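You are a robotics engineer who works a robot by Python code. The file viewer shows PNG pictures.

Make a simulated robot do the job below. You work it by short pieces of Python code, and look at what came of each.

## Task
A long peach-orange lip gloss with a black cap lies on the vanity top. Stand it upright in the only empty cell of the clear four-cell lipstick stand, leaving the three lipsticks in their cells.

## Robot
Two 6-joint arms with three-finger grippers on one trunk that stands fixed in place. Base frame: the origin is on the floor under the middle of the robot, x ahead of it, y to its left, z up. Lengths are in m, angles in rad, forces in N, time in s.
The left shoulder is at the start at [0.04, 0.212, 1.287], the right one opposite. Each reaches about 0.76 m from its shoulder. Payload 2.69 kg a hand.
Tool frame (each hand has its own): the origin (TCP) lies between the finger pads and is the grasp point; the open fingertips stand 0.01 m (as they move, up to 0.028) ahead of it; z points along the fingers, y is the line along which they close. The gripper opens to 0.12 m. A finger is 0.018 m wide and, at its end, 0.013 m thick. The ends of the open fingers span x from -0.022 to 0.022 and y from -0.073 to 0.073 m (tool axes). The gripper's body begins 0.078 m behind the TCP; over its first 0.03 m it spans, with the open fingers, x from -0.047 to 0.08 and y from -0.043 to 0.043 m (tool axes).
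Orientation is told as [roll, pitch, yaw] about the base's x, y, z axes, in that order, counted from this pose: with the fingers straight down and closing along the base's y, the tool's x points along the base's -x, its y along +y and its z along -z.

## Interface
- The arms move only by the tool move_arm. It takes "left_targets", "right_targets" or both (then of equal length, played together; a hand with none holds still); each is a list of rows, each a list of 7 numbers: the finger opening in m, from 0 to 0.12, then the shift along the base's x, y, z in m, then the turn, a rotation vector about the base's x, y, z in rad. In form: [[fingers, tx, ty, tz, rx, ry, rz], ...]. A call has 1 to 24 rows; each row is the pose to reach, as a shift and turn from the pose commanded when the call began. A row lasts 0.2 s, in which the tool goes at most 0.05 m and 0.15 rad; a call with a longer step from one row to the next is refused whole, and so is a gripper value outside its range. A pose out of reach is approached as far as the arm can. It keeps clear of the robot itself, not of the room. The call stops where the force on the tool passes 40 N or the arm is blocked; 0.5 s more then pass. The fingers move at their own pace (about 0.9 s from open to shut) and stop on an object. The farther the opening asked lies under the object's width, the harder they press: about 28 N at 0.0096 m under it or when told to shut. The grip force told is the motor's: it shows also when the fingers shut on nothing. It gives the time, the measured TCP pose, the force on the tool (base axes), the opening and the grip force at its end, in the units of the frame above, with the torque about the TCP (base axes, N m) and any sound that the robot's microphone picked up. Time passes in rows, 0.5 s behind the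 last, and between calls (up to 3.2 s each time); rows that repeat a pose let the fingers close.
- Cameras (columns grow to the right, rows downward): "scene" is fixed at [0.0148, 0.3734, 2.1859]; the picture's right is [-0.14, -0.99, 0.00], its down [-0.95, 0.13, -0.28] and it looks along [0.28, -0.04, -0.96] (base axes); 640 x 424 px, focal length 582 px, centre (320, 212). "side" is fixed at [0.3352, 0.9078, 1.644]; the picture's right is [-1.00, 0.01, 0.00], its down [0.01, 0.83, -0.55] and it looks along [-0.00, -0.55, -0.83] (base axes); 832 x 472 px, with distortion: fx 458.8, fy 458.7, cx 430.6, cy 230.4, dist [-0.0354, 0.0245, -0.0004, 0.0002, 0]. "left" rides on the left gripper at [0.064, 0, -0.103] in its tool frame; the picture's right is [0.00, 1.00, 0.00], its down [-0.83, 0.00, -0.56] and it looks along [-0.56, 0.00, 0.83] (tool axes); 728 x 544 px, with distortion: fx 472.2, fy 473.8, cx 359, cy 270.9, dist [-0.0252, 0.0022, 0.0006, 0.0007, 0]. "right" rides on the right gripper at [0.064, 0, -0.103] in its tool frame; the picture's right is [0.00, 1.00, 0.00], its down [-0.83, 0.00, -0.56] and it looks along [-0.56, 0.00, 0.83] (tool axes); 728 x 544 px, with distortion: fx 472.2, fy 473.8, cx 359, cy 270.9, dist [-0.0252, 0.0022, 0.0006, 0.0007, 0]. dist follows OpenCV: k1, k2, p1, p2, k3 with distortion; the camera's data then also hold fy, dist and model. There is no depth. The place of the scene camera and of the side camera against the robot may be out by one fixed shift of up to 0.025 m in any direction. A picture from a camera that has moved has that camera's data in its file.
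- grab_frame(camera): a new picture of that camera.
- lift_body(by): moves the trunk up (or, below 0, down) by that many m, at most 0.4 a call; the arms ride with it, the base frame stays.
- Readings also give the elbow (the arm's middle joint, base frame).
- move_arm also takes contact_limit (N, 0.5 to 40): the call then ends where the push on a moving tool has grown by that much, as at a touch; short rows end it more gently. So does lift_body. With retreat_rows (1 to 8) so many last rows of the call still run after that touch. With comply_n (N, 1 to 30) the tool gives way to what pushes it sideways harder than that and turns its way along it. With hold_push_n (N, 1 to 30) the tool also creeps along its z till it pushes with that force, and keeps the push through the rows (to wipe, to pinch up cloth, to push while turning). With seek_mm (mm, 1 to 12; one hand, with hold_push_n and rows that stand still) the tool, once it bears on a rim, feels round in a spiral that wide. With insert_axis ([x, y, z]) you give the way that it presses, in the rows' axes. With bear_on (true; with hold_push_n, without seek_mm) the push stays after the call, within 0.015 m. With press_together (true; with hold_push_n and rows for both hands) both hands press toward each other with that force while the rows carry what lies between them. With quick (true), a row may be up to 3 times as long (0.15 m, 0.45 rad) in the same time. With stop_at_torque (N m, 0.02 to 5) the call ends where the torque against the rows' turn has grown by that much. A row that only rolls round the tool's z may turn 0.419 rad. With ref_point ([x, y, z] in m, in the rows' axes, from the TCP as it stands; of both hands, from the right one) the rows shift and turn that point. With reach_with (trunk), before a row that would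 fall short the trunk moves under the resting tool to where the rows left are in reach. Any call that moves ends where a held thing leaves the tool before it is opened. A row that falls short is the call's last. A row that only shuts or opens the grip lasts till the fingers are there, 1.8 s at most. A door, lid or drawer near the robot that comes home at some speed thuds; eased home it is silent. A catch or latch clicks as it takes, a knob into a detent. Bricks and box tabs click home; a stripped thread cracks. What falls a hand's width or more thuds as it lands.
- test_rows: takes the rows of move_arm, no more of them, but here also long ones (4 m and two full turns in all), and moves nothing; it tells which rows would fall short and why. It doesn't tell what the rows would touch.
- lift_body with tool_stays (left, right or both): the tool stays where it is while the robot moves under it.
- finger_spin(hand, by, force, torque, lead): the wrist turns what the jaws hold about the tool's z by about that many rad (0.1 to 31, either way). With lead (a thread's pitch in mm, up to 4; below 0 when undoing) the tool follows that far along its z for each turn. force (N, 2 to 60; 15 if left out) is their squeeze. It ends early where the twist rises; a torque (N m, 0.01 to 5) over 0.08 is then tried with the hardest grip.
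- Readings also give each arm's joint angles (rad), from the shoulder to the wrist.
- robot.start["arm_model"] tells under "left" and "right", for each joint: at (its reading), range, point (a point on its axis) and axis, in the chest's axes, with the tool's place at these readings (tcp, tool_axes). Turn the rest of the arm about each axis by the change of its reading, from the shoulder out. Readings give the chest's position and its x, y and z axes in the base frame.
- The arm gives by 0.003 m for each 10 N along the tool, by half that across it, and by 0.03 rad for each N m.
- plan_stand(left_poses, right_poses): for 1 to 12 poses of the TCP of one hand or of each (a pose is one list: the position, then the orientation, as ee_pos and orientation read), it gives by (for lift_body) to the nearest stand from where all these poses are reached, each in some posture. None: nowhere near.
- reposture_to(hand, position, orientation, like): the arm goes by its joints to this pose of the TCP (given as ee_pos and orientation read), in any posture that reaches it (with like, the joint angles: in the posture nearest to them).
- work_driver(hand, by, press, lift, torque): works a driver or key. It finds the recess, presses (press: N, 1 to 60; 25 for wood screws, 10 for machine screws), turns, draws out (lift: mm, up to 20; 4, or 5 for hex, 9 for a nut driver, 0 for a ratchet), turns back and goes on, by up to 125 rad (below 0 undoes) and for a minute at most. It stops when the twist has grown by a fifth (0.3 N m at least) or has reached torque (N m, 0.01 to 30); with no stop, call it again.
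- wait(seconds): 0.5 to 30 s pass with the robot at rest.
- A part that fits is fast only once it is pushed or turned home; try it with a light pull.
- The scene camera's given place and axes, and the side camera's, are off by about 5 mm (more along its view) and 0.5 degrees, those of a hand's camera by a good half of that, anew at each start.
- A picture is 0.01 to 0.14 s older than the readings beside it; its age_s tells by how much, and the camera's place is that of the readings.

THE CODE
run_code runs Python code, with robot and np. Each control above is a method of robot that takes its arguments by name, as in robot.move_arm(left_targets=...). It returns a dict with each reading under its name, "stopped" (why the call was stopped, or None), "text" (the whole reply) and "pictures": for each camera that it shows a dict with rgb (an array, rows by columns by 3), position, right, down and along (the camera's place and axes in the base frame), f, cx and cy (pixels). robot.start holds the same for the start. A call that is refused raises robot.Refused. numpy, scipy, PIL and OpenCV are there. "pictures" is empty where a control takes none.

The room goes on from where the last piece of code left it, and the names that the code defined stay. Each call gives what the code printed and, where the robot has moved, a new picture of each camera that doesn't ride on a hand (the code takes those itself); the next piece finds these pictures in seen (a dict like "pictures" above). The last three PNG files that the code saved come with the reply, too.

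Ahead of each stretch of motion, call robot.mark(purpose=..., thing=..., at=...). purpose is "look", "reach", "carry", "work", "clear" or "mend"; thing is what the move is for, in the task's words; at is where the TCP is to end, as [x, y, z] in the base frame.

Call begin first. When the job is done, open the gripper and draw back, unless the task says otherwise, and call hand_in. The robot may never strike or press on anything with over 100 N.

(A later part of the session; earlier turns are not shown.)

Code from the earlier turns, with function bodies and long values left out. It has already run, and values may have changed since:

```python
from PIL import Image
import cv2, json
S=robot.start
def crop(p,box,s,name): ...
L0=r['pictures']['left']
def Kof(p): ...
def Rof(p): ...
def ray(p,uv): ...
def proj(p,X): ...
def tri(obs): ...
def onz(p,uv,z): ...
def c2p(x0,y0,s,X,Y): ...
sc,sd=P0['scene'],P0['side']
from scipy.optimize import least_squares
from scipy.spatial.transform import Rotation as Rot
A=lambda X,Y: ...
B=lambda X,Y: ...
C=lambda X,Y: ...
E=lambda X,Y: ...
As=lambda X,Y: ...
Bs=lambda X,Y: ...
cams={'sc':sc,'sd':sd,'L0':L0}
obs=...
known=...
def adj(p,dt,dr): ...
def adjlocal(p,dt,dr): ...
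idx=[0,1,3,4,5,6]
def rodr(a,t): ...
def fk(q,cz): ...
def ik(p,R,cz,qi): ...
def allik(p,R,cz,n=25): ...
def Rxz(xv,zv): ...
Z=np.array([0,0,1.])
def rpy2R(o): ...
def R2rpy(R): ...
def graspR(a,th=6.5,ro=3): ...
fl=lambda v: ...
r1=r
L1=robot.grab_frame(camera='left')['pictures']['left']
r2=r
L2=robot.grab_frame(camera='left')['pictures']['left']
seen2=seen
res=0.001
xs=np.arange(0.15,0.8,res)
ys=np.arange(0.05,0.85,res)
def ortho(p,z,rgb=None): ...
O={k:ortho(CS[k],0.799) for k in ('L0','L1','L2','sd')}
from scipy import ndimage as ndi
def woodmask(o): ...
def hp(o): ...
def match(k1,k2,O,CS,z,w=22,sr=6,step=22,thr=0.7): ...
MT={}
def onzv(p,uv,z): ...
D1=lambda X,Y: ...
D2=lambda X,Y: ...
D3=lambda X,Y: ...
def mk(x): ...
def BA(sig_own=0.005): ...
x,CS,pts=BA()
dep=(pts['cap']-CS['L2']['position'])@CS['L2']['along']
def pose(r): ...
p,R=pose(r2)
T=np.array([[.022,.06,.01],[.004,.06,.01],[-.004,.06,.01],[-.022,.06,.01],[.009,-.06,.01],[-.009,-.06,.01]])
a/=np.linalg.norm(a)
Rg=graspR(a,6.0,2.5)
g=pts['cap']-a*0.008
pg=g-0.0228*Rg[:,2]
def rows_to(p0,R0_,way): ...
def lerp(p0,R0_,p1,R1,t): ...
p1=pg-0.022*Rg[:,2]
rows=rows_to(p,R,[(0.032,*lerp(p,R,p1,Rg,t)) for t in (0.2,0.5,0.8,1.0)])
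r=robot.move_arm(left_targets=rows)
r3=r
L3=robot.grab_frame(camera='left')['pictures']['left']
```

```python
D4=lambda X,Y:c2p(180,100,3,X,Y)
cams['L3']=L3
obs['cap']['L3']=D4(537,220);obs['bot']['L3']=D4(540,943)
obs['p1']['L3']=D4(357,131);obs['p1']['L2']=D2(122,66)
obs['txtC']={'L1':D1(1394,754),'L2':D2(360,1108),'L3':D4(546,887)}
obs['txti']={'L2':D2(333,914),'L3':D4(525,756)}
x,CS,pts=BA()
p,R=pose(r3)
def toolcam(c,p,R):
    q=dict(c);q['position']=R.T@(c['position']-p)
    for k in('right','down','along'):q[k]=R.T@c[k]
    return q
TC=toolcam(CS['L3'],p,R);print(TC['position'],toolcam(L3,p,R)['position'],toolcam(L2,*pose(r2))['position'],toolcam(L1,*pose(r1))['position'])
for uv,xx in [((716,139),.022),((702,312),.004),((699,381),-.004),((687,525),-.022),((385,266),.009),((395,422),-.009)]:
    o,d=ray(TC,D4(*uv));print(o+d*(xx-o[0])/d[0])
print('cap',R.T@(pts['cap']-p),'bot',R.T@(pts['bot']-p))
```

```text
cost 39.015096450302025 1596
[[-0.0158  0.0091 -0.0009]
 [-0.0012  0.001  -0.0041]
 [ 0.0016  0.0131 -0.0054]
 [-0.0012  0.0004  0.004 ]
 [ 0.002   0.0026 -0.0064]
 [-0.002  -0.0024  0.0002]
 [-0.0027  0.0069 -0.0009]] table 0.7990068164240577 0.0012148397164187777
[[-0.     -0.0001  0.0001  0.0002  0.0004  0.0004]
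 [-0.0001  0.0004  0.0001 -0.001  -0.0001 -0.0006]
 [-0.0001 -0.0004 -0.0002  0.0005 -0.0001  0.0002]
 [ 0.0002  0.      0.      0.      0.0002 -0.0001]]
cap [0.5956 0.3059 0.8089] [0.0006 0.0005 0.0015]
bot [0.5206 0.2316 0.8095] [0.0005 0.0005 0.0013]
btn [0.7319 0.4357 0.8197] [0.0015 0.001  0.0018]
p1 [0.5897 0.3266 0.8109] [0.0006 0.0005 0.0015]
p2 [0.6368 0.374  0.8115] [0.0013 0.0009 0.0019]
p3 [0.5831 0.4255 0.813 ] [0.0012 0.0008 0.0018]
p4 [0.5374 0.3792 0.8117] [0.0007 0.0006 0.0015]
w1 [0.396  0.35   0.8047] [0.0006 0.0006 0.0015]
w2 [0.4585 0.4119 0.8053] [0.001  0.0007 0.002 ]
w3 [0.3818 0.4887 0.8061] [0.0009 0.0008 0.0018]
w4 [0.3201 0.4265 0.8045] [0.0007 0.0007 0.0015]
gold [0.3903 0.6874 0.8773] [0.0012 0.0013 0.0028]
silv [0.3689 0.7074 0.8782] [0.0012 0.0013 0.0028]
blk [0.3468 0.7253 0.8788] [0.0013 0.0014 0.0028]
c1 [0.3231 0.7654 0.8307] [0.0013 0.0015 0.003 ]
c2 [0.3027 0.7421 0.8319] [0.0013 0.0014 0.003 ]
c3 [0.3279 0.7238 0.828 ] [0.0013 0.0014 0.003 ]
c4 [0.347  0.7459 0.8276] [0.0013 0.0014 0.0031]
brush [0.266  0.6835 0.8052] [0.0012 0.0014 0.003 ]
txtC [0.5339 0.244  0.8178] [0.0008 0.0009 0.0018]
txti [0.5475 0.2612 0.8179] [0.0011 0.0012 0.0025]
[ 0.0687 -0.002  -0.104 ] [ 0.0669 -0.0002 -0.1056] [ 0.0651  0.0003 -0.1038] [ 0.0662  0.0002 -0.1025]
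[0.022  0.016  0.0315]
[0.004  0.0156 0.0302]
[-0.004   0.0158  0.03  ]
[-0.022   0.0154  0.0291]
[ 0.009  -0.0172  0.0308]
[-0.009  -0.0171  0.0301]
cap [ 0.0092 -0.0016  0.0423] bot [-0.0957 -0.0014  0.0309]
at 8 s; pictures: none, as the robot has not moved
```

```python
gf=robot.grab_frame(camera='left');print({k:v for k,v in gf.items() if k!='pictures'})
print(gf['pictures']['left']['position'],L3['position'])
for L,r_ in ((L0,S),(L1,r1),(L2,r2),(L3,r3)):
    t=toolcam(L,*pose(r_));print(t['position'],t['right'],t['along'],'fk-meas',fk(np.array(r_['left_joint angles']),r_['chest position'][2])[0]-pose(r_)[0])
print(np.abs(gf['pictures']['left']['rgb'].astype(float)-L3['rgb']).mean())
print(cv2.phaseCorrelate(L3['rgb'][:250,:300].mean(2),gf['pictures']['left']['rgb'][:250,:300].mean(2)))
```

```text
{'stopped': None, 'text': 'taken', 'taken': ''}
[0.6219 0.3394 0.9617] [0.6219 0.3394 0.9617]
[ 0.0645  0.0035 -0.1033] [-0.004   1.      0.0039] [-0.5564 -0.0056  0.8309] fk-meas [ 0.0008 -0.      0.0005]
[ 0.0662  0.0002 -0.1025] [-0.0063  0.9999 -0.0008] [-0.5541 -0.0028  0.8324] fk-meas [ 0.0008  0.0006 -0.001 ]
[ 0.0651  0.0003 -0.1038] [-0.0038  1.     -0.0003] [-0.5557 -0.0019  0.8314] fk-meas [ 0.0013 -0.0002 -0.0003]
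[ 0.0669 -0.0002 -0.1056] [-0.0056  1.      0.0007] [-0.5543 -0.0037  0.8323] fk-meas [0.0013 0.0007 0.0014]
3.3183917797888385
((0.022274877076426947, -0.020364772545789833), 0.9710970128164338)
at 8 s; pictures: none, as the robot has not moved
```

```python
crop(L0,(540,150,660,330),6,'a.png');crop(L0,(80,190,180,300),8,'b.png')
```

```text
at 8 s; pictures: a.png, b.png
```

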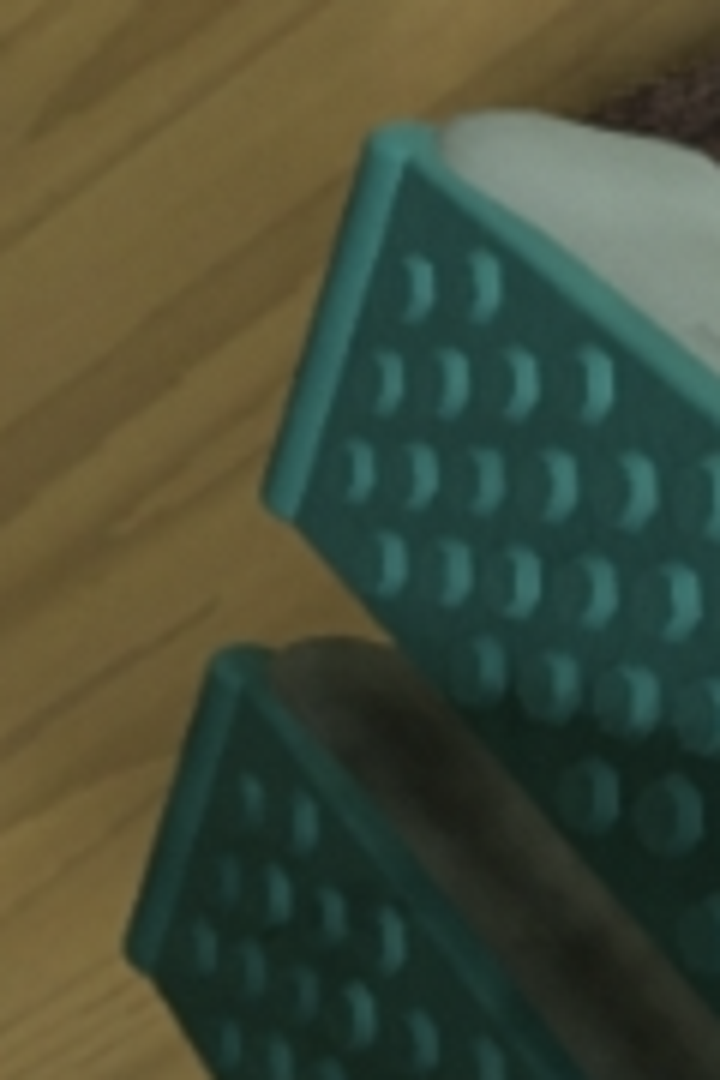

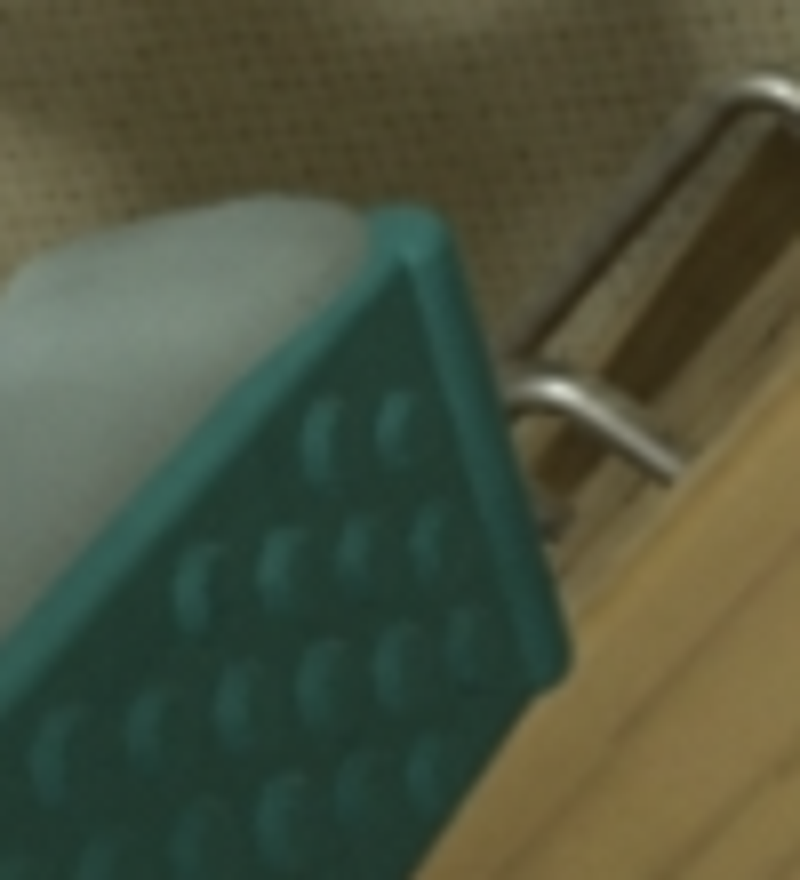

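```python
F1=lambda X,Y:c2p(540,150,6,X,Y);F2=lambda X,Y:c2p(80,190,8,X,Y)
uvo=np.array([F1(370,120),F1(258,508),F1(213,646),F1(121,962),F2(442,204),F2(578,677)])
uvn=np.array([D4(716,137),D4(702,314),D4(699,379),D4(686,527),D4(385,264),D4(396,423)])
Tn=dict(L0);Tn.update(position=np.array([0.0645,0,-0.1033]),right=np.array([0,1.,0]),down=np.array([-0.8309,0,-0.5564]),along=np.array([-0.5564,0,0.8309]))
def ff(v):
    c=adj(Tn,v[:3],v[3:6]);To=T.copy();To[:,1]=np.sign(T[:,1])*(0.06+v[7]);To[:,2]+=v[8];To[:,0]+=v[9]*np.array([1,-1,1,-1,1,-1])
    T2=To.copy();T2[:,1]=np.sign(T[:,1])*(0.01585+v[7]);T2[:,2]=0.0275+v[6]
    return np.r_[(proj(c,To)-uvo).ravel()/0.5,(proj(c,T2)-uvn).ravel()/0.5,v[:3]/0.003,v[3:6]/0.007,v[6]/0.001,v[7]/0.0005,v[8]/0.0004,v[9]/0.0005]
s=least_squares(ff,np.zeros(10),x_scale=0.001);print(s.x,s.cost)
TCf=adj(Tn,s.x[:3],s.x[3:6]);print({k:TCf[k] for k in('position','right','along')},{k:TC[k] for k in('position','right','along')})
def w2t(c,X): return TCf['position']+Rof(TCf).T@(Rof(c)@(X-c['position']))
print('cap',w2t(CS['L3'],pts['cap']),'bot',w2t(CS['L3'],pts['bot']))
def toolpose(c):
    R=Rof(c).T@Rof(TCf);return c['position']-R@TCf['position'],R
for k,r_ in (('L0',S),('L1',r1),('L2',r2),('L3',r3)):
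    pp,RR=toolpose(CS[k]);print(k,pp-pose(r_)[0],R2rpy(RR)-r_['left_orientation'])
pp,RR=toolpose(CS['L3'])
tips=np.array([[-.022,.009,.028],[-.022,.016,.028],[-.009,-.016,.028],[-.009,-.026,.028]])
print((pp+tips@RR.T)[:,2]-0.799)
```

```text
[ 0.0015 -0.0015  0.0013 -0.0044  0.0034 -0.0037  0.0007  0.     -0.0001
  0.0002] 8.672470539072801
{'position': array([ 0.066 , -0.0015, -0.102 ]), 'right': array([ 0.0037,  1.    , -0.0044]), 'along': array([-0.5535,  0.0057,  0.8328])} {'position': array([ 0.0687, -0.002 , -0.104 ]), 'right': array([-0.0008,  1.    , -0.0047]), 'along': array([-0.5565,  0.0034,  0.8308])}
cap [ 0.0071 -0.0008  0.0445] bot [-0.0979 -0.0001  0.0336]
L0 [0.0003 0.0025 0.0001] [-0.0024 -0.0059 -0.0032]
L1 [ 0.0004  0.0012 -0.0005] [ 0.0007 -0.0041 -0.0052]
L2 [0.0003 0.0009 0.0007] [ 0.0009 -0.0046 -0.0035]
L3 [0.0008 0.0021 0.0025] [-0.0002 -0.0034 -0.0047]
[0.0239 0.0242 0.024  0.0236]
at 8 s; pictures: none, as the robot has not moved
```

```python
dv=RR@np.array([-0.0009,-0.0006,0.022]);print(dv)
r=robot.move_arm(left_targets=[[0.032,*fl(dv*t),0,0,0] for t in (0.5,0.85,1.0)],contact_limit=4)
print(r['stopped'],r['left_ee_pos'],r['left_ft_force'],r['clock'])
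if r['stopped'] is None:
    r=robot.move_arm(left_targets=[[0.011,0,0,0,0,0,0]])
print(r['text']);r4=r
L4=robot.grab_frame(camera='left')['pictures']['left'];crop(L4,(180,100,560,480),3,'a.png')
```

```text
[ 0.0012  0.0006 -0.022 ]
None [0.5866, 0.2963, 0.8304] [-0.3, -0.1, -0.3] 9.1
clock: 10.3
left_ee_pos: [0.5868, 0.2963, 0.8305]
left_orientation: [0.043, 0.102, -2.359]
left_ft_force: [-0.3, 0.5, 0.6]
left_mean force: [0.01, 0.28, 0.11]
left_torque: [-0.02, -0.01, 0.0]
left_gripper_width: 0.0188
left_grip_force: 17.3
left_joint angles: [1.286, 0.147, 0.0, 0.426, 0.014, -1.607, -2.499]
left_elbow: [0.3274, 0.2542, 1.0408]
right_ee_pos: [0.454, -0.2118, 0.721]
right_orientation: [0.0, -0.001, -0.001]
right_ft_force: [0.4, -0.5, -0.1]
right_mean force: [0.06, 0.12, 0.04]
right_torque: [0.02, 0.01, -0.02]
right_gripper_width: 0.1202
right_grip_force: 0.1
right_joint angles: [0.585, 0.002, 0.0, 1.408, 0.0, -1.993, 0.0]
right_elbow: [0.2238, -0.213, 0.8674]
left joints allow a turn about the tool's z of: [0.349, -5.411]
trunk travel left (down, up): [-0.224, 0.273]
chest position: [0.0001, 0.0008, 1.0973]
chest axes: [[1.0, 0.0, -0.0002], [0.0, 1.0, 0.0], [0.0002, 0.0, 1.0]]
at 10 s; pictures: scene, side, a.png
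```

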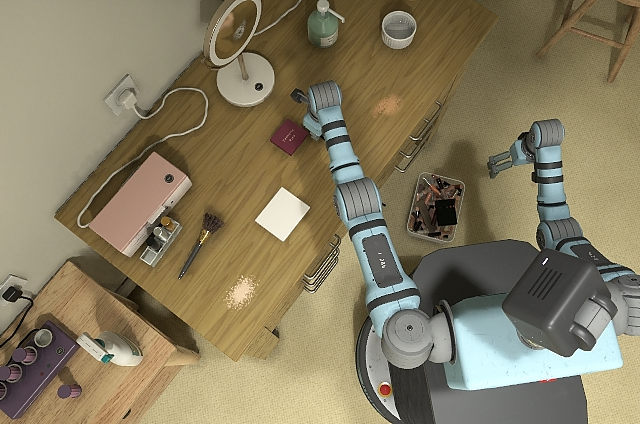

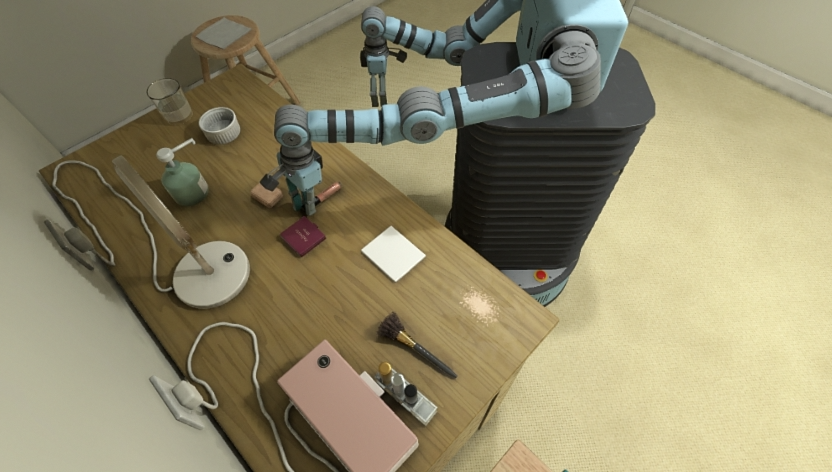

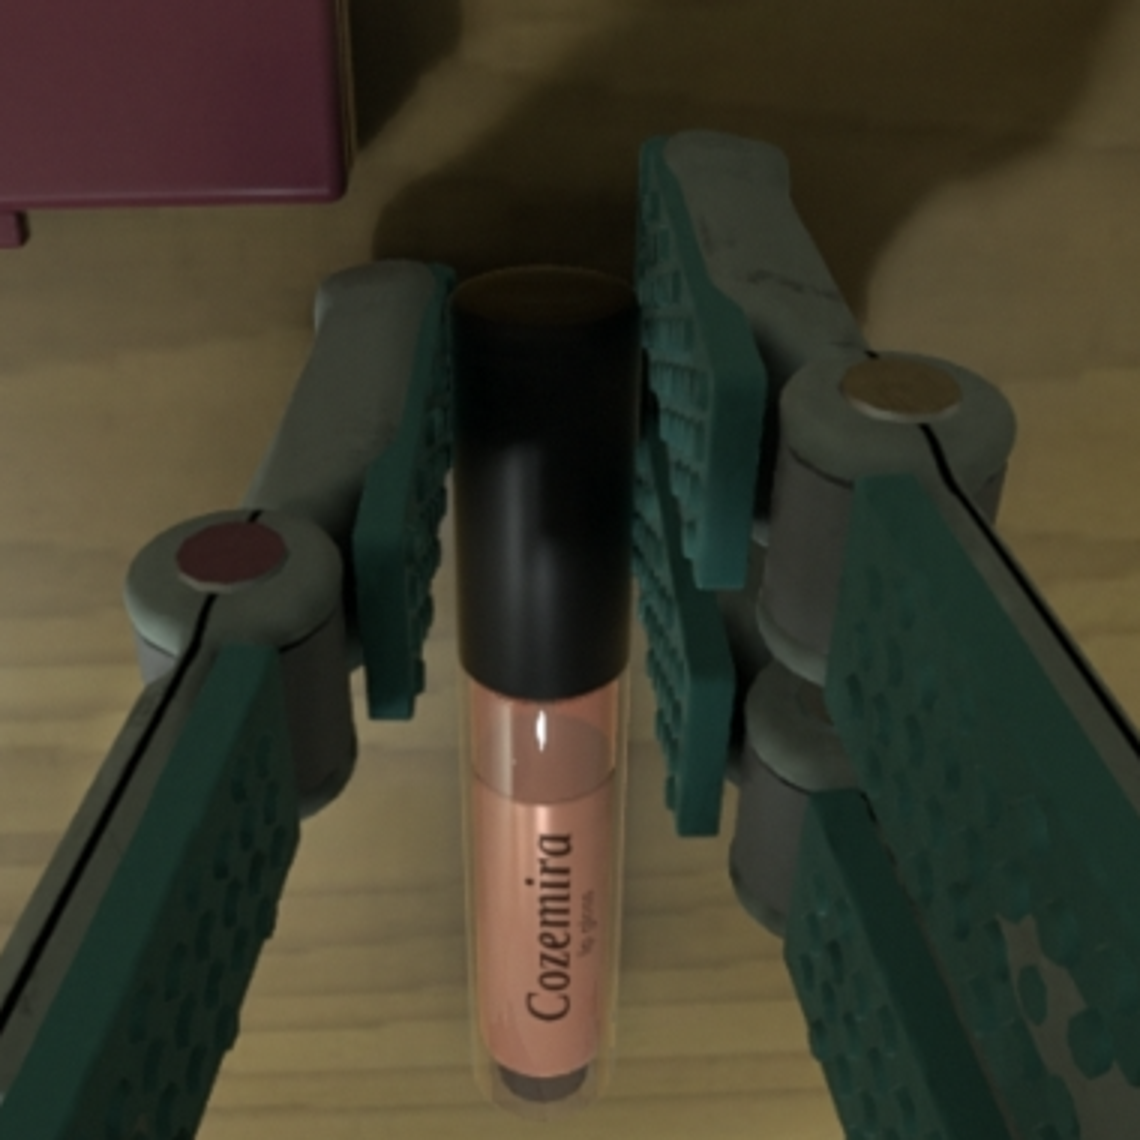

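```python
cams['L4']=L4
c4=adjlocal(L4,x[15:18],x[18:21])
capT=w2t(c4,onz(c4,D4(546,296),0.809));botT=w2t(c4,onz(c4,D4(543,1073),0.8093))
print(capT,botT,np.linalg.norm(capT-botT),'depth',(capT-TCf['position'])@TCf['along'],0.0188*472.2/(187/3))
print(onz(c4,D4(344,199),0.811),pts['p1'],toolpose(c4)[0],pose(r4)[0])
axT=(capT-botT)/np.linalg.norm(capT-botT);print(axT)
def placeR(phi):
    d=np.array([np.cos(np.radians(phi)),np.sin(np.radians(phi)),0])
    return Rxz(Z,d)@Rxz(axT,np.array([0,0,1.])-axT*axT[2]).T
cell=np.mean([pts[k] for k in('c1','c2','c3','c4')],0);print(cell)
p,R=pose(r4);qn=np.array(r4['left_joint angles'])
def bez(Ps,t):
    Ps=[np.array(u,float) for u in Ps]
    while len(Ps)>1: Ps=[u+(v-u)*t for u,v in zip(Ps,Ps[1:])]
    return Ps[0]
def carry(p,R,phi,N=22,zb=0.848):
    Rp=placeR(phi);b0=p+R@botT;b1=np.array([cell[0]-0.008,cell[1]-0.005,zb]);way=[]
    for i in range(1,N+1):
        u=i/N;t=0.45*u+0.55*(3*u*u-2*u**3)
        b=bez([b0,b0+[-0.06,0.13,0.05],b1+[-0.03,-0.16,0.035],b1],t);Ri=lerp(p,R,p,Rp,t)[1]
        way.append((0.011,b-Ri@botT,Ri))
    return way
for phi,up in ((22,0.055),(32,0.09)):
    print(phi,up);q=qn.copy();cz=1.0973+up
    way=carry(p+Z*up,R,phi)
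    for w,pi_,Ri in way+[(0,np.r_[cell[:2],0.803]-way[-1][2]@botT,way[-1][2])]:
        q,e=ik(pi_,Ri,cz,q);print(np.round(q[idx],2),round(e,4),'bot',np.round(pi_+Ri@botT,3),'wr',np.round(fk(q,cz)[2][5],3))
```

```text
[0.008  0.     0.0232] [-0.0984  0.0002  0.0126] 0.10694035066986946 depth 0.13637956914271646 0.14241754010695185
[0.5879 0.3268 0.811 ] [0.5897 0.3266 0.8109] [0.5856 0.2999 0.8313] [0.5868 0.2963 0.8305]
[ 0.9951 -0.0018  0.099 ]
[0.3252 0.7443 0.8296]
22 0.055
[ 1.17  0.16  0.7   0.02 -1.73 -2.51] 0.0 bot [0.514 0.237 0.866] wr [0.553 0.291 1.11 ]
[ 1.09  0.18  0.89  0.02 -1.81 -2.52] 0.0 bot [0.508 0.249 0.87 ] wr [0.537 0.297 1.117]
[ 1.02  0.21  1.07  0.03 -1.86 -2.54] 0.0 bot [0.5   0.265 0.874] wr [0.518 0.304 1.124]
[ 0.95  0.25  1.24  0.05 -1.91 -2.56] 0.0 bot [0.491 0.283 0.879] wr [0.496 0.313 1.13 ]
[ 0.88  0.31  1.4   0.09 -1.94 -2.57] 0.0 bot [0.479 0.303 0.882] wr [0.47  0.323 1.134]
[ 0.8   0.39  1.56  0.15 -1.95 -2.57] 0.0 bot [0.465 0.327 0.885] wr [0.441 0.336 1.137]
[ 0.71  0.5   1.71  0.25 -1.93 -2.53] 0.0 bot [0.451 0.352 0.888] wr [0.409 0.351 1.137]
[ 0.6   0.65  1.84  0.37 -1.86 -2.46] 0.0 bot [0.435 0.38  0.889] wr [0.376 0.367 1.135]
[ 0.45  0.85  1.95  0.52 -1.72 -2.34] 0.0 bot [0.418 0.41  0.889] wr [0.341 0.386 1.129]
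[ 0.2   1.16  2.04  0.66 -1.43 -2.12] 0.0 bot [0.401 0.441 0.889] wr [0.306 0.406 1.121]
[-0.17  1.57  2.07  0.63 -1.08 -1.71] 0.0142 bot [0.384 0.472 0.887] wr [0.288 0.416 1.11 ]
[-0.24  1.57  2.07  0.46 -1.12 -1.6 ] 0.0406 bot [0.369 0.504 0.885] wr [0.284 0.415 1.093]
[-0.38  1.57  2.07  0.2  -1.14 -1.42] 0.0636 bot [0.354 0.536 0.882] wr [0.274 0.415 1.06 ]
[-0.63  1.57  2.01 -0.22 -1.15 -1.07] 0.0799 bot [0.342 0.567 0.878] wr [0.248 0.429 1.002]
[-0.93  1.57  1.78 -0.76 -1.14 -0.53] 0.0845 bot [0.332 0.597 0.874] wr [0.2   0.483 0.938]
[-1.12  1.57  1.5  -1.11 -1.16 -0.07] 0.0766 bot [0.324 0.625 0.87 ] wr [0.156 0.551 0.915]
[-1.15  1.54  1.33 -1.29 -1.15  0.14] 0.0625 bot [0.318 0.651 0.865] wr [0.132 0.59  0.916]
[-1.15  1.51  1.22 -1.38 -1.15  0.25] 0.0469 bot [0.315 0.674 0.861] wr [0.117 0.613 0.921]
[-1.15  1.49  1.15 -1.43 -1.15  0.31] 0.0312 bot [0.314 0.695 0.857] wr [0.106 0.627 0.924]
[-1.15  1.48  1.11 -1.45 -1.15  0.34] 0.0166 bot [0.314 0.713 0.854] wr [0.099 0.635 0.927]
[-1.15  1.47  1.08 -1.45 -1.15  0.36] 0.0038 bot [0.315 0.728 0.85 ] wr [0.095 0.64  0.929]
[-0.89  1.34  0.98 -1.72 -1.02  0.41] 0.0 bot [0.317 0.739 0.848] wr [0.093 0.649 0.923]
[-0.33  1.07  0.63 -2.42 -0.92  0.67] 0.0 bot [0.325 0.744 0.803] wr [0.101 0.654 0.878]
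32 0.09
[ 1.17  0.16  0.69  0.02 -1.73 -2.5 ] 0.0 bot [0.514 0.237 0.901] wr [0.553 0.291 1.145]
[ 1.1   0.18  0.88  0.01 -1.81 -2.52] 0.0 bot [0.508 0.249 0.905] wr [0.538 0.296 1.152]
[ 1.03  0.21  1.06  0.02 -1.87 -2.53] 0.0 bot [0.5   0.265 0.909] wr [0.52  0.302 1.158]
[ 0.96  0.25  1.23  0.03 -1.91 -2.55] 0.0 bot [0.491 0.283 0.912] wr [0.498 0.31  1.163]
[ 0.88  0.3   1.39  0.05 -1.94 -2.56] 0.0 bot [0.479 0.303 0.914] wr [0.473 0.319 1.167]
[ 0.8   0.37  1.55  0.1  -1.95 -2.56] 0.0 bot [0.465 0.327 0.916] wr [0.444 0.33  1.168]
[ 0.71  0.47  1.7   0.17 -1.94 -2.53] 0.0 bot [0.451 0.352 0.916] wr [0.414 0.343 1.166]
[ 0.6   0.6   1.83  0.27 -1.89 -2.47] 0.0 bot [0.435 0.38  0.915] wr [0.381 0.358 1.161]
[ 0.46  0.77  1.94  0.39 -1.77 -2.35] 0.0 bot [0.418 0.41  0.913] wr [0.348 0.374 1.153]
[ 0.25  1.02  2.03  0.5  -1.56 -2.16] 0.0 bot [0.401 0.441 0.909] wr [0.314 0.392 1.142]
[-0.24  1.57  2.09  0.54 -1.11 -1.59] 0.0009 bot [0.384 0.472 0.905] wr [0.282 0.411 1.128]
[-0.34  1.57  2.09  0.35 -1.15 -1.48] 0.0237 bot [0.369 0.504 0.899] wr [0.276 0.411 1.106]
[-0.48  1.57  2.08  0.11 -1.17 -1.3 ] 0.0424 bot [0.354 0.536 0.893] wr [0.263 0.414 1.072]
[-0.67  1.57  2.01 -0.2  -1.19 -1.04] 0.0545 bot [0.342 0.567 0.887] wr [0.241 0.429 1.028]
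[-0.88  1.57  1.88 -0.52 -1.19 -0.73] 0.0582 bot [0.332 0.597 0.881] wr [0.209 0.459 0.984]
[-1.04  1.57  1.71 -0.76 -1.19 -0.44] 0.0535 bot [0.324 0.625 0.874] wr [0.177 0.499 0.956]
[-1.14  1.57  1.57 -0.92 -1.2  -0.22] 0.043 bot [0.318 0.651 0.868] wr [0.151 0.534 0.945]
[-1.15  1.53  1.46 -1.02 -1.17 -0.12] 0.0299 bot [0.315 0.674 0.863] wr [0.135 0.559 0.943]
[-1.15  1.51  1.38 -1.1  -1.15 -0.04] 0.0163 bot [0.314 0.695 0.858] wr [0.124 0.577 0.943]
[-1.15  1.49  1.33 -1.14 -1.13  0.01] 0.0032 bot [0.314 0.713 0.854] wr [0.116 0.589 0.944]
[-0.89  1.31  1.22 -1.39 -0.97  0.01] 0.0 bot [0.315 0.728 0.851] wr [0.113 0.601 0.934]
[-0.72  1.2   1.1  -1.6  -0.89  0.08] 0.0 bot [0.317 0.739 0.848] wr [0.112 0.611 0.923]
[-0.32  0.98  0.76 -2.16 -0.79  0.33] 0.0 bot [0.325 0.744 0.803] wr [0.12  0.616 0.878]
at 10 s; pictures: none, as the robot has not moved
```

```python
def carry2(p,R,qs,cz,phi,N=22,zb=0.848,back=0.008,bend=0.35,lag=1.0):
    Rp=placeR(phi);b1=np.array([cell[0]-back*0.9,cell[1]-back*0.5,zb]);p1=b1-Rp@botT
    qs,e0=ik(p,R,cz,qs);qe,e=ik(p1,Rp,cz,[-0.6,1.1,0,1.0,-1.6,-0.9,0.1]);way=[]
    for i in range(1,N+1):
        u=i/N;t=0.45*u+0.55*(3*u*u-2*u**3)
        q=qs+(qe-qs)*t;q[3]+=bend*4*t*(1-t);q[0]-=0.2*bend*4*t*(1-t)
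        w=fk(q,cz)[2][5];Ri=lerp(p,R,p,Rp,t**lag)[1]
        way.append((0.011,w+0.2204*Ri[:,2],Ri))
    return way
for phi,up,bend in ((30,0.095,0.6),(25,0.07,0.6)):
    print(phi,up);q=qn.copy();cz=1.0973+up
    way=carry2(p+Z*up,R,qn,cz,phi,bend=bend)
    for w,pi_,Ri in way+[(0,np.r_[cell[:2],0.803]-way[-1][2]@botT,way[-1][2])]:
        q,e=ik(pi_,Ri,cz,q);print(np.round(q[idx],2),round(e,4),'bot',np.round(pi_+Ri@botT,3),'tcp',np.round(pi_,3),'wr',np.round(fk(q,cz)[2][5],3))
```

```text
30 0.095
[ 1.21  0.17  0.54  0.02 -1.61 -2.52] 0.0 bot [0.52  0.245 0.888] tcp [0.587 0.313 0.914] wr [0.558 0.299 1.132]
[ 1.14  0.2   0.62  0.02 -1.58 -2.54] 0.0 bot [0.52  0.266 0.87 ] tcp [0.587 0.333 0.901] wr [0.55  0.312 1.117]
[ 1.06  0.24  0.71  0.03 -1.55 -2.57] 0.0 bot [0.519 0.29  0.85 ] tcp [0.585 0.355 0.886] wr [0.538 0.327 1.099]
[ 0.97  0.28  0.81  0.05 -1.5  -2.59] 0.0 bot [0.516 0.316 0.829] tcp [0.58  0.379 0.87 ] wr [0.522 0.343 1.08 ]
[ 0.86  0.32  0.91  0.08 -1.44 -2.6 ] 0.0 bot [0.51  0.342 0.807] tcp [0.573 0.403 0.855] wr [0.504 0.359 1.06 ]
[ 0.76  0.37  1.    0.11 -1.36 -2.61] 0.0 bot [0.503 0.37  0.787] tcp [0.563 0.427 0.841] wr [0.482 0.374 1.039]
[ 0.65  0.42  1.1   0.14 -1.28 -2.6 ] 0.0 bot [0.495 0.396 0.769] tcp [0.551 0.451 0.83 ] wr [0.457 0.389 1.019]
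[ 0.53  0.48  1.18  0.16 -1.18 -2.58] 0.0 bot [0.485 0.423 0.753] tcp [0.538 0.473 0.821] wr [0.431 0.402 1.   ]
[ 0.42  0.54  1.25  0.18 -1.06 -2.54] 0.0 bot [0.475 0.448 0.741] tcp [0.523 0.494 0.814] wr [0.403 0.415 0.981]
[ 0.3   0.6   1.3   0.18 -0.93 -2.49] 0.0 bot [0.464 0.474 0.732] tcp [0.507 0.515 0.811] wr [0.375 0.428 0.964]
[ 0.19  0.65  1.34  0.16 -0.8  -2.41] 0.0 bot [0.452 0.498 0.726] tcp [0.49  0.535 0.81 ] wr [0.347 0.441 0.949]
[ 0.08  0.71  1.36  0.09 -0.66 -2.29] 0.0 bot [0.44  0.523 0.724] tcp [0.473 0.554 0.813] wr [0.319 0.454 0.935]
[-0.02  0.77  1.37 -0.04 -0.53 -2.1 ] 0.0 bot [0.428 0.548 0.726] tcp [0.454 0.574 0.818] wr [0.292 0.469 0.923]
[-0.12  0.83  1.36 -0.27 -0.42 -1.81] 0.0 bot [0.415 0.573 0.73 ] tcp [0.435 0.594 0.825] wr [0.265 0.485 0.914]
[-0.21  0.88  1.34 -0.64 -0.35 -1.38] 0.0 bot [0.402 0.598 0.738] tcp [0.415 0.614 0.835] wr [0.239 0.502 0.906]
[-0.3   0.94  1.31 -1.07 -0.36 -0.89] 0.0 bot [0.388 0.623 0.749] tcp [0.395 0.634 0.848] wr [0.214 0.52  0.902]
[-0.38  0.99  1.26 -1.39 -0.43 -0.51] 0.0 bot [0.374 0.648 0.763] tcp [0.376 0.653 0.862] wr [0.191 0.539 0.9  ]
[-0.45  1.03  1.21 -1.58 -0.53 -0.26] 0.0 bot [0.36  0.671 0.78 ] tcp [0.357 0.672 0.879] wr [0.169 0.558 0.901]
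[-0.51  1.07  1.16 -1.68 -0.63 -0.09] 0.0 bot [0.347 0.692 0.797] tcp [0.339 0.69  0.896] wr [0.15  0.577 0.905]
[-0.56  1.11  1.11 -1.73 -0.72  0.04] 0.0 bot [0.336 0.711 0.815] tcp [0.323 0.705 0.914] wr [0.133 0.593 0.91 ]
[-0.61  1.14  1.05 -1.76 -0.8   0.12] 0.0 bot [0.326 0.728 0.833] tcp [0.309 0.719 0.93 ] wr [0.119 0.608 0.916]
[-0.64  1.16  1.01 -1.77 -0.86  0.19] 0.0 bot [0.318 0.74  0.848] tcp [0.299 0.729 0.945] wr [0.109 0.62  0.923]
[-0.24  0.96  0.64 -2.34 -0.83  0.47] 0.0 bot [0.325 0.744 0.803] tcp [0.306 0.733 0.9  ] wr [0.116 0.624 0.878]
25 0.07
[ 1.21  0.17  0.54  0.02 -1.61 -2.52] 0.0 bot [0.52  0.246 0.861] tcp [0.587 0.314 0.887] wr [0.558 0.3   1.106]
[ 1.13  0.2   0.62  0.03 -1.57 -2.55] 0.0 bot [0.519 0.268 0.841] tcp [0.586 0.335 0.872] wr [0.549 0.315 1.088]
[ 1.05  0.24  0.71  0.05 -1.53 -2.58] 0.0 bot [0.517 0.293 0.819] tcp [0.583 0.358 0.855] wr [0.536 0.332 1.068]
[ 0.95  0.29  0.81  0.07 -1.47 -2.6 ] 0.0 bot [0.513 0.32  0.796] tcp [0.578 0.383 0.837] wr [0.519 0.349 1.047]
[ 0.84  0.34  0.91  0.11 -1.41 -2.62] 0.0 bot [0.506 0.348 0.772] tcp [0.569 0.409 0.82 ] wr [0.498 0.367 1.025]
[ 0.73  0.4   1.    0.15 -1.32 -2.63] 0.0 bot [0.498 0.377 0.751] tcp [0.558 0.434 0.805] wr [0.474 0.384 1.003]
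[ 0.61  0.45  1.09  0.19 -1.23 -2.62] 0.0 bot [0.487 0.404 0.732] tcp [0.544 0.458 0.792] wr [0.447 0.4   0.981]
[ 0.49  0.51  1.17  0.23 -1.12 -2.61] 0.0 bot [0.476 0.431 0.716] tcp [0.529 0.481 0.783] wr [0.418 0.415 0.962]
[ 0.36  0.58  1.24  0.26 -0.99 -2.57] 0.0 bot [0.463 0.457 0.704] tcp [0.512 0.502 0.777] wr [0.388 0.429 0.944]
[ 0.24  0.64  1.29  0.27 -0.85 -2.52] 0.0 bot [0.45  0.482 0.696] tcp [0.495 0.523 0.775] wr [0.358 0.443 0.928]
[ 0.12  0.71  1.33  0.25 -0.71 -2.43] 0.0 bot [0.437 0.507 0.692] tcp [0.476 0.543 0.776] wr [0.328 0.457 0.914]
[ 0.01  0.77  1.35  0.18 -0.55 -2.3 ] 0.0 bot [0.424 0.531 0.692] tcp [0.457 0.562 0.78 ] wr [0.298 0.472 0.903]
[-0.11  0.84  1.36  0.01 -0.41 -2.07] 0.0 bot [0.411 0.556 0.696] tcp [0.438 0.582 0.788] wr [0.269 0.487 0.894]
[-0.21  0.9   1.35 -0.35 -0.31 -1.65] 0.0 bot [0.398 0.58  0.704] tcp [0.418 0.601 0.799] wr [0.241 0.504 0.887]
[-0.31  0.96  1.33 -0.91 -0.28 -1.02] 0.0 bot [0.385 0.605 0.716] tcp [0.399 0.62  0.813] wr [0.215 0.521 0.883]
[-0.41  1.02  1.3  -1.36 -0.35 -0.5 ] 0.0 bot [0.372 0.629 0.73 ] tcp [0.38  0.64  0.829] wr [0.19  0.54  0.883]
[-0.49  1.07  1.25 -1.6  -0.46 -0.19] 0.0 bot [0.36  0.653 0.748] tcp [0.361 0.659 0.847] wr [0.168 0.559 0.885]
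[-0.57  1.12  1.2  -1.71 -0.59 -0.01] 0.0 bot [0.348 0.675 0.768] tcp [0.344 0.677 0.867] wr [0.149 0.578 0.89 ]
[-0.64  1.17  1.15 -1.75 -0.7   0.12] 0.0 bot [0.338 0.695 0.79 ] tcp [0.329 0.694 0.888] wr [0.132 0.596 0.897]
[-0.7   1.21  1.09 -1.77 -0.8   0.21] 0.0 bot [0.33  0.713 0.811] tcp [0.316 0.709 0.909] wr [0.118 0.613 0.905]
[-0.74  1.24  1.04 -1.76 -0.88  0.28] 0.0 bot [0.323 0.728 0.831] tcp [0.306 0.721 0.928] wr [0.107 0.627 0.914]
[-0.78  1.27  1.   -1.76 -0.95  0.33] 0.0 bot [0.318 0.74  0.848] tcp [0.298 0.731 0.945] wr [0.099 0.638 0.923]
[-0.31  1.03  0.65 -2.38 -0.88  0.59] 0.0 bot [0.325 0.744 0.803] tcp [0.305 0.735 0.9  ] wr [0.106 0.642 0.878]
at 10 s; pictures: none, as the robot has not moved
```

```python
def carry3(p,R,phi,N=24,zb=0.85,pw=1.5,c1=(-0.02,0.13,0.0),c2=(-0.01,-0.12,0.01)):
    Rp=placeR(phi);b0=p+R@botT;b1=np.array([cell[0]-0.007,cell[1]-0.003,zb]);way=[]
    for i in range(1,N+1):
        u=i/N;t=0.45*u+0.55*(3*u*u-2*u**3)
        b=bez([b0,b0+c1,b1+c2,b1],t);Ri=lerp(p,R,p,Rp,1-(1-t)**pw)[1]
        way.append((0.011,b-Ri@botT,Ri))
    return way
lips=np.array([pts[k][:2] for k in('gold','silv','blk')])
for phi,up,pw in ((33,0.115,1.5),(33,0.115,2.0),(38,0.13,1.6)):
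    print(phi,up,pw);q=qn.copy();cz=1.0973+up
    way=carry3(p+Z*up,R,phi,pw=pw)
    for w,pi_,Ri in way+[(0,np.r_[cell[:2],0.803]-way[-1][2]@botT,way[-1][2])]:
        q,e=ik(pi_,Ri,cz,q);b=pi_+Ri@botT;print(np.round(q[idx],2),round(e,4),'bot',np.round(b,3),'wr',np.round(fk(q,cz)[2][5],3),np.round(np.linalg.norm(lips-b[:2],axis=1).min(),3))
```

```text
33 0.115 1.5
[ 1.17  0.15  0.69  0.01 -1.71 -2.5 ] 0.0 bot [0.517 0.236 0.923] wr [0.553 0.288 1.168] 0.469
[ 1.09  0.16  0.87 -0.01 -1.77 -2.51] 0.0 bot [0.515 0.247 0.923] wr [0.54  0.289 1.171] 0.457
[ 1.01  0.18  1.05 -0.03 -1.8  -2.53] 0.0 bot [0.511 0.261 0.922] wr [0.522 0.291 1.173] 0.443
[ 0.93  0.21  1.22 -0.04 -1.82 -2.55] 0.0 bot [0.506 0.278 0.921] wr [0.502 0.295 1.173] 0.426
[ 0.85  0.24  1.38 -0.04 -1.83 -2.56] 0.0 bot [0.499 0.297 0.919] wr [0.478 0.3   1.171] 0.405
[ 0.76  0.29  1.53 -0.03 -1.82 -2.57] 0.0 bot [0.49  0.319 0.916] wr [0.451 0.307 1.166] 0.382
[ 0.66  0.36  1.68  0.   -1.78 -2.55] 0.0 bot [0.479 0.343 0.913] wr [0.422 0.316 1.158] 0.356
[ 0.54  0.45  1.81  0.05 -1.72 -2.51] 0.0 bot [0.467 0.369 0.91 ] wr [0.392 0.328 1.148] 0.327
[ 0.41  0.58  1.92  0.11 -1.63 -2.43] 0.0 bot [0.453 0.397 0.905] wr [0.36  0.342 1.134] 0.297
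[ 0.25  0.73  2.01  0.15 -1.49 -2.29] 0.0 bot [0.438 0.427 0.901] wr [0.329 0.358 1.118] 0.265
[ 0.04  0.93  2.06  0.15 -1.31 -2.08] 0.0 bot [0.423 0.457 0.896] wr [0.297 0.377 1.1  ] 0.232
[-0.22  1.17  2.08  0.05 -1.13 -1.74] 0.0 bot [0.407 0.488 0.89 ] wr [0.267 0.397 1.08 ] 0.2
[-0.66  1.57  2.06 -0.21 -1.08 -1.06] 0.0014 bot [0.392 0.519 0.885] wr [0.241 0.418 1.059] 0.168
[-0.79  1.57  1.99 -0.43 -1.12 -0.87] 0.0108 bot [0.377 0.549 0.879] wr [0.221 0.434 1.029] 0.139
[-0.92  1.57  1.89 -0.62 -1.16 -0.68] 0.0147 bot [0.364 0.578 0.874] wr [0.2   0.456 1.003] 0.112
[-1.03  1.57  1.79 -0.77 -1.19 -0.5 ] 0.0138 bot [0.352 0.606 0.869] wr [0.178 0.482 0.983] 0.09
[-1.12  1.57  1.68 -0.87 -1.22 -0.35] 0.0091 bot [0.341 0.632 0.865] wr [0.158 0.507 0.971] 0.074
[-1.15  1.54  1.59 -0.95 -1.21 -0.25] 0.0024 bot [0.333 0.655 0.861] wr [0.142 0.529 0.965] 0.063
[-0.97  1.36  1.48 -1.15 -1.04 -0.25] 0.0 bot [0.327 0.676 0.858] wr [0.131 0.548 0.956] 0.053
[-0.85  1.25  1.36 -1.32 -0.95 -0.19] 0.0 bot [0.322 0.694 0.855] wr [0.124 0.565 0.945] 0.04
[-0.75  1.19  1.24 -1.47 -0.89 -0.11] 0.0 bot [0.319 0.71  0.853] wr [0.119 0.58  0.937] 0.031
[-0.67  1.14  1.14 -1.6  -0.86 -0.02] 0.0 bot [0.318 0.723 0.852] wr [0.117 0.592 0.931] 0.029
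[-0.59  1.11  1.05 -1.72 -0.83  0.06] 0.0 bot [0.318 0.733 0.851] wr [0.115 0.602 0.927] 0.03
[-0.54  1.09  0.98 -1.81 -0.81  0.13] 0.0 bot [0.318 0.741 0.85 ] wr [0.116 0.61  0.925] 0.033
[-0.13  0.9   0.53 -2.4  -0.84  0.45] 0.0 bot [0.325 0.744 0.803] wr [0.123 0.613 0.878] 0.029
33 0.115 2.0
[ 1.15  0.15  0.74 -0.   -1.73 -2.5 ] 0.0 bot [0.517 0.236 0.923] wr [0.55  0.285 1.169] 0.469
[ 1.06  0.16  0.96 -0.03 -1.79 -2.51] 0.0 bot [0.515 0.247 0.923] wr [0.533 0.283 1.172] 0.457
[ 0.97  0.17  1.15 -0.06 -1.82 -2.53] 0.0 bot [0.511 0.261 0.922] wr [0.511 0.282 1.174] 0.443
[ 0.88  0.19  1.34 -0.09 -1.83 -2.55] 0.0 bot [0.506 0.278 0.921] wr [0.487 0.282 1.173] 0.426
[ 0.78  0.22  1.52 -0.11 -1.82 -2.57] 0.0 bot [0.499 0.297 0.919] wr [0.459 0.284 1.168] 0.405
[ 0.68  0.26  1.68 -0.11 -1.78 -2.58] 0.0 bot [0.49  0.319 0.916] wr [0.429 0.289 1.16 ] 0.382
[ 0.57  0.33  1.83 -0.09 -1.73 -2.56] 0.0 bot [0.479 0.343 0.913] wr [0.397 0.296 1.148] 0.356
[ 0.44  0.42  1.95 -0.07 -1.64 -2.5 ] 0.0 bot [0.467 0.369 0.91 ] wr [0.365 0.307 1.133] 0.327
[ 0.29  0.55  2.05 -0.04 -1.52 -2.4 ] 0.0 bot [0.453 0.397 0.905] wr [0.333 0.321 1.115] 0.297
[ 0.11  0.71  2.12 -0.04 -1.38 -2.23] 0.0 bot [0.438 0.427 0.901] wr [0.302 0.338 1.094] 0.265
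[-0.1   0.9   2.14 -0.11 -1.22 -1.97] 0.0 bot [0.423 0.457 0.896] wr [0.272 0.359 1.073] 0.232
[-0.33  1.1   2.13 -0.27 -1.11 -1.63] 0.0 bot [0.407 0.488 0.89 ] wr [0.244 0.381 1.051] 0.2
[-0.59  1.3   2.09 -0.48 -1.09 -1.21] 0.0 bot [0.392 0.519 0.885] wr [0.219 0.405 1.03 ] 0.168
[-0.92  1.57  2.01 -0.64 -1.25 -0.74] 0.0006 bot [0.377 0.549 0.879] wr [0.197 0.43  1.009] 0.139
[-1.02  1.57  1.9  -0.77 -1.28 -0.59] 0.0027 bot [0.364 0.578 0.874] wr [0.178 0.454 0.988] 0.112
[-1.11  1.57  1.79 -0.86 -1.3  -0.44] 0.0014 bot [0.352 0.606 0.869] wr [0.16  0.48  0.974] 0.09
[-1.02  1.43  1.68 -1.01 -1.18 -0.42] 0.0 bot [0.341 0.632 0.865] wr [0.146 0.504 0.962] 0.074
[-0.94  1.32  1.56 -1.16 -1.08 -0.36] 0.0 bot [0.333 0.655 0.861] wr [0.135 0.526 0.951] 0.063
[-0.86  1.25  1.44 -1.28 -1.01 -0.28] 0.0 bot [0.327 0.676 0.858] wr [0.127 0.546 0.942] 0.053
[-0.79  1.19  1.33 -1.41 -0.95 -0.19] 0.0 bot [0.322 0.694 0.855] wr [0.121 0.563 0.935] 0.04
[-0.72  1.15  1.22 -1.52 -0.9  -0.1 ] 0.0 bot [0.319 0.71  0.853] wr [0.117 0.579 0.931] 0.031
[-0.65  1.12  1.13 -1.63 -0.86 -0.01] 0.0 bot [0.318 0.723 0.852] wr [0.116 0.592 0.928] 0.029
[-0.59  1.1   1.05 -1.73 -0.83  0.06] 0.0 bot [0.318 0.733 0.851] wr [0.115 0.602 0.926] 0.03
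[-0.54  1.09  0.98 -1.81 -0.81  0.13] 0.0 bot [0.318 0.741 0.85 ] wr [0.116 0.61  0.925] 0.033
[-0.13  0.9   0.53 -2.4  -0.84  0.45] 0.0 bot [0.325 0.744 0.803] wr [0.123 0.613 0.878] 0.029
38 0.13 1.6
[ 1.17  0.15  0.7   0.   -1.72 -2.5 ] 0.0 bot [0.517 0.236 0.938] wr [0.553 0.287 1.183] 0.469
[ 1.09  0.16  0.89 -0.02 -1.77 -2.51] 0.0 bot [0.515 0.247 0.937] wr [0.539 0.287 1.186] 0.457
[ 1.01  0.17  1.06 -0.04 -1.81 -2.52] 0.0 bot [0.511 0.261 0.937] wr [0.521 0.288 1.188] 0.443
[ 0.93  0.2   1.23 -0.07 -1.83 -2.54] 0.0 bot [0.506 0.278 0.935] wr [0.5   0.29  1.188] 0.426
[ 0.84  0.23  1.4  -0.08 -1.83 -2.56] 0.0 bot [0.499 0.297 0.933] wr [0.476 0.294 1.185] 0.405
[ 0.75  0.27  1.55 -0.08 -1.81 -2.56] 0.0 bot [0.49  0.319 0.93 ] wr [0.449 0.299 1.179] 0.382
[ 0.65  0.33  1.7  -0.07 -1.78 -2.55] 0.0 bot [0.479 0.343 0.926] wr [0.421 0.307 1.17 ] 0.356
[ 0.53  0.41  1.83 -0.04 -1.72 -2.51] 0.0 bot [0.467 0.369 0.922] wr [0.391 0.317 1.157] 0.327
[ 0.4   0.53  1.94  0.   -1.63 -2.43] 0.0 bot [0.453 0.397 0.916] wr [0.36  0.33  1.142] 0.297
[ 0.24  0.67  2.02  0.03 -1.5  -2.3 ] 0.0 bot [0.438 0.427 0.911] wr [0.329 0.345 1.123] 0.265
[ 0.05  0.83  2.07  0.02 -1.35 -2.11] 0.0 bot [0.423 0.457 0.904] wr [0.299 0.363 1.103] 0.232
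[-0.17  1.01  2.08 -0.07 -1.2  -1.84] 0.0 bot [0.407 0.488 0.898] wr [0.27  0.383 1.082] 0.2
[-0.4   1.2   2.06 -0.23 -1.1  -1.49] 0.0 bot [0.392 0.519 0.891] wr [0.243 0.404 1.06 ] 0.168
[-0.65  1.37  2.01 -0.43 -1.1  -1.1 ] 0.0 bot [0.377 0.549 0.885] wr [0.219 0.426 1.038] 0.139
[-0.88  1.52  1.93 -0.59 -1.18 -0.76] 0.0 bot [0.364 0.578 0.878] wr [0.197 0.448 1.017] 0.112
[-0.92  1.46  1.83 -0.74 -1.15 -0.66] 0.0 bot [0.352 0.606 0.873] wr [0.179 0.471 0.998] 0.09
[-0.88  1.35  1.71 -0.89 -1.08 -0.61] 0.0 bot [0.341 0.632 0.867] wr [0.163 0.492 0.981] 0.074
[-0.83  1.26  1.59 -1.04 -1.01 -0.54] 0.0 bot [0.333 0.655 0.863] wr [0.151 0.513 0.965] 0.063
[-0.77  1.19  1.48 -1.18 -0.95 -0.45] 0.0 bot [0.327 0.676 0.859] wr [0.142 0.531 0.953] 0.053
[-0.7   1.13  1.36 -1.31 -0.9  -0.36] 0.0 bot [0.322 0.694 0.856] wr [0.135 0.548 0.943] 0.04
[-0.64  1.09  1.25 -1.43 -0.86 -0.27] 0.0 bot [0.319 0.71  0.854] wr [0.131 0.563 0.935] 0.031
[-0.57  1.06  1.16 -1.54 -0.83 -0.18] 0.0 bot [0.318 0.723 0.852] wr [0.128 0.575 0.93 ] 0.029
[-0.52  1.04  1.07 -1.64 -0.8  -0.1 ] 0.0 bot [0.318 0.733 0.851] wr [0.128 0.585 0.926] 0.03
[-0.47  1.03  1.01 -1.71 -0.78 -0.04] 0.0 bot [0.318 0.741 0.85 ] wr [0.128 0.593 0.925] 0.033
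[-0.11  0.85  0.56 -2.29 -0.8   0.3 ] 0.0 bot [0.325 0.744 0.803] wr [0.135 0.596 0.878] 0.029
at 10 s; pictures: none, as the robot has not moved
```

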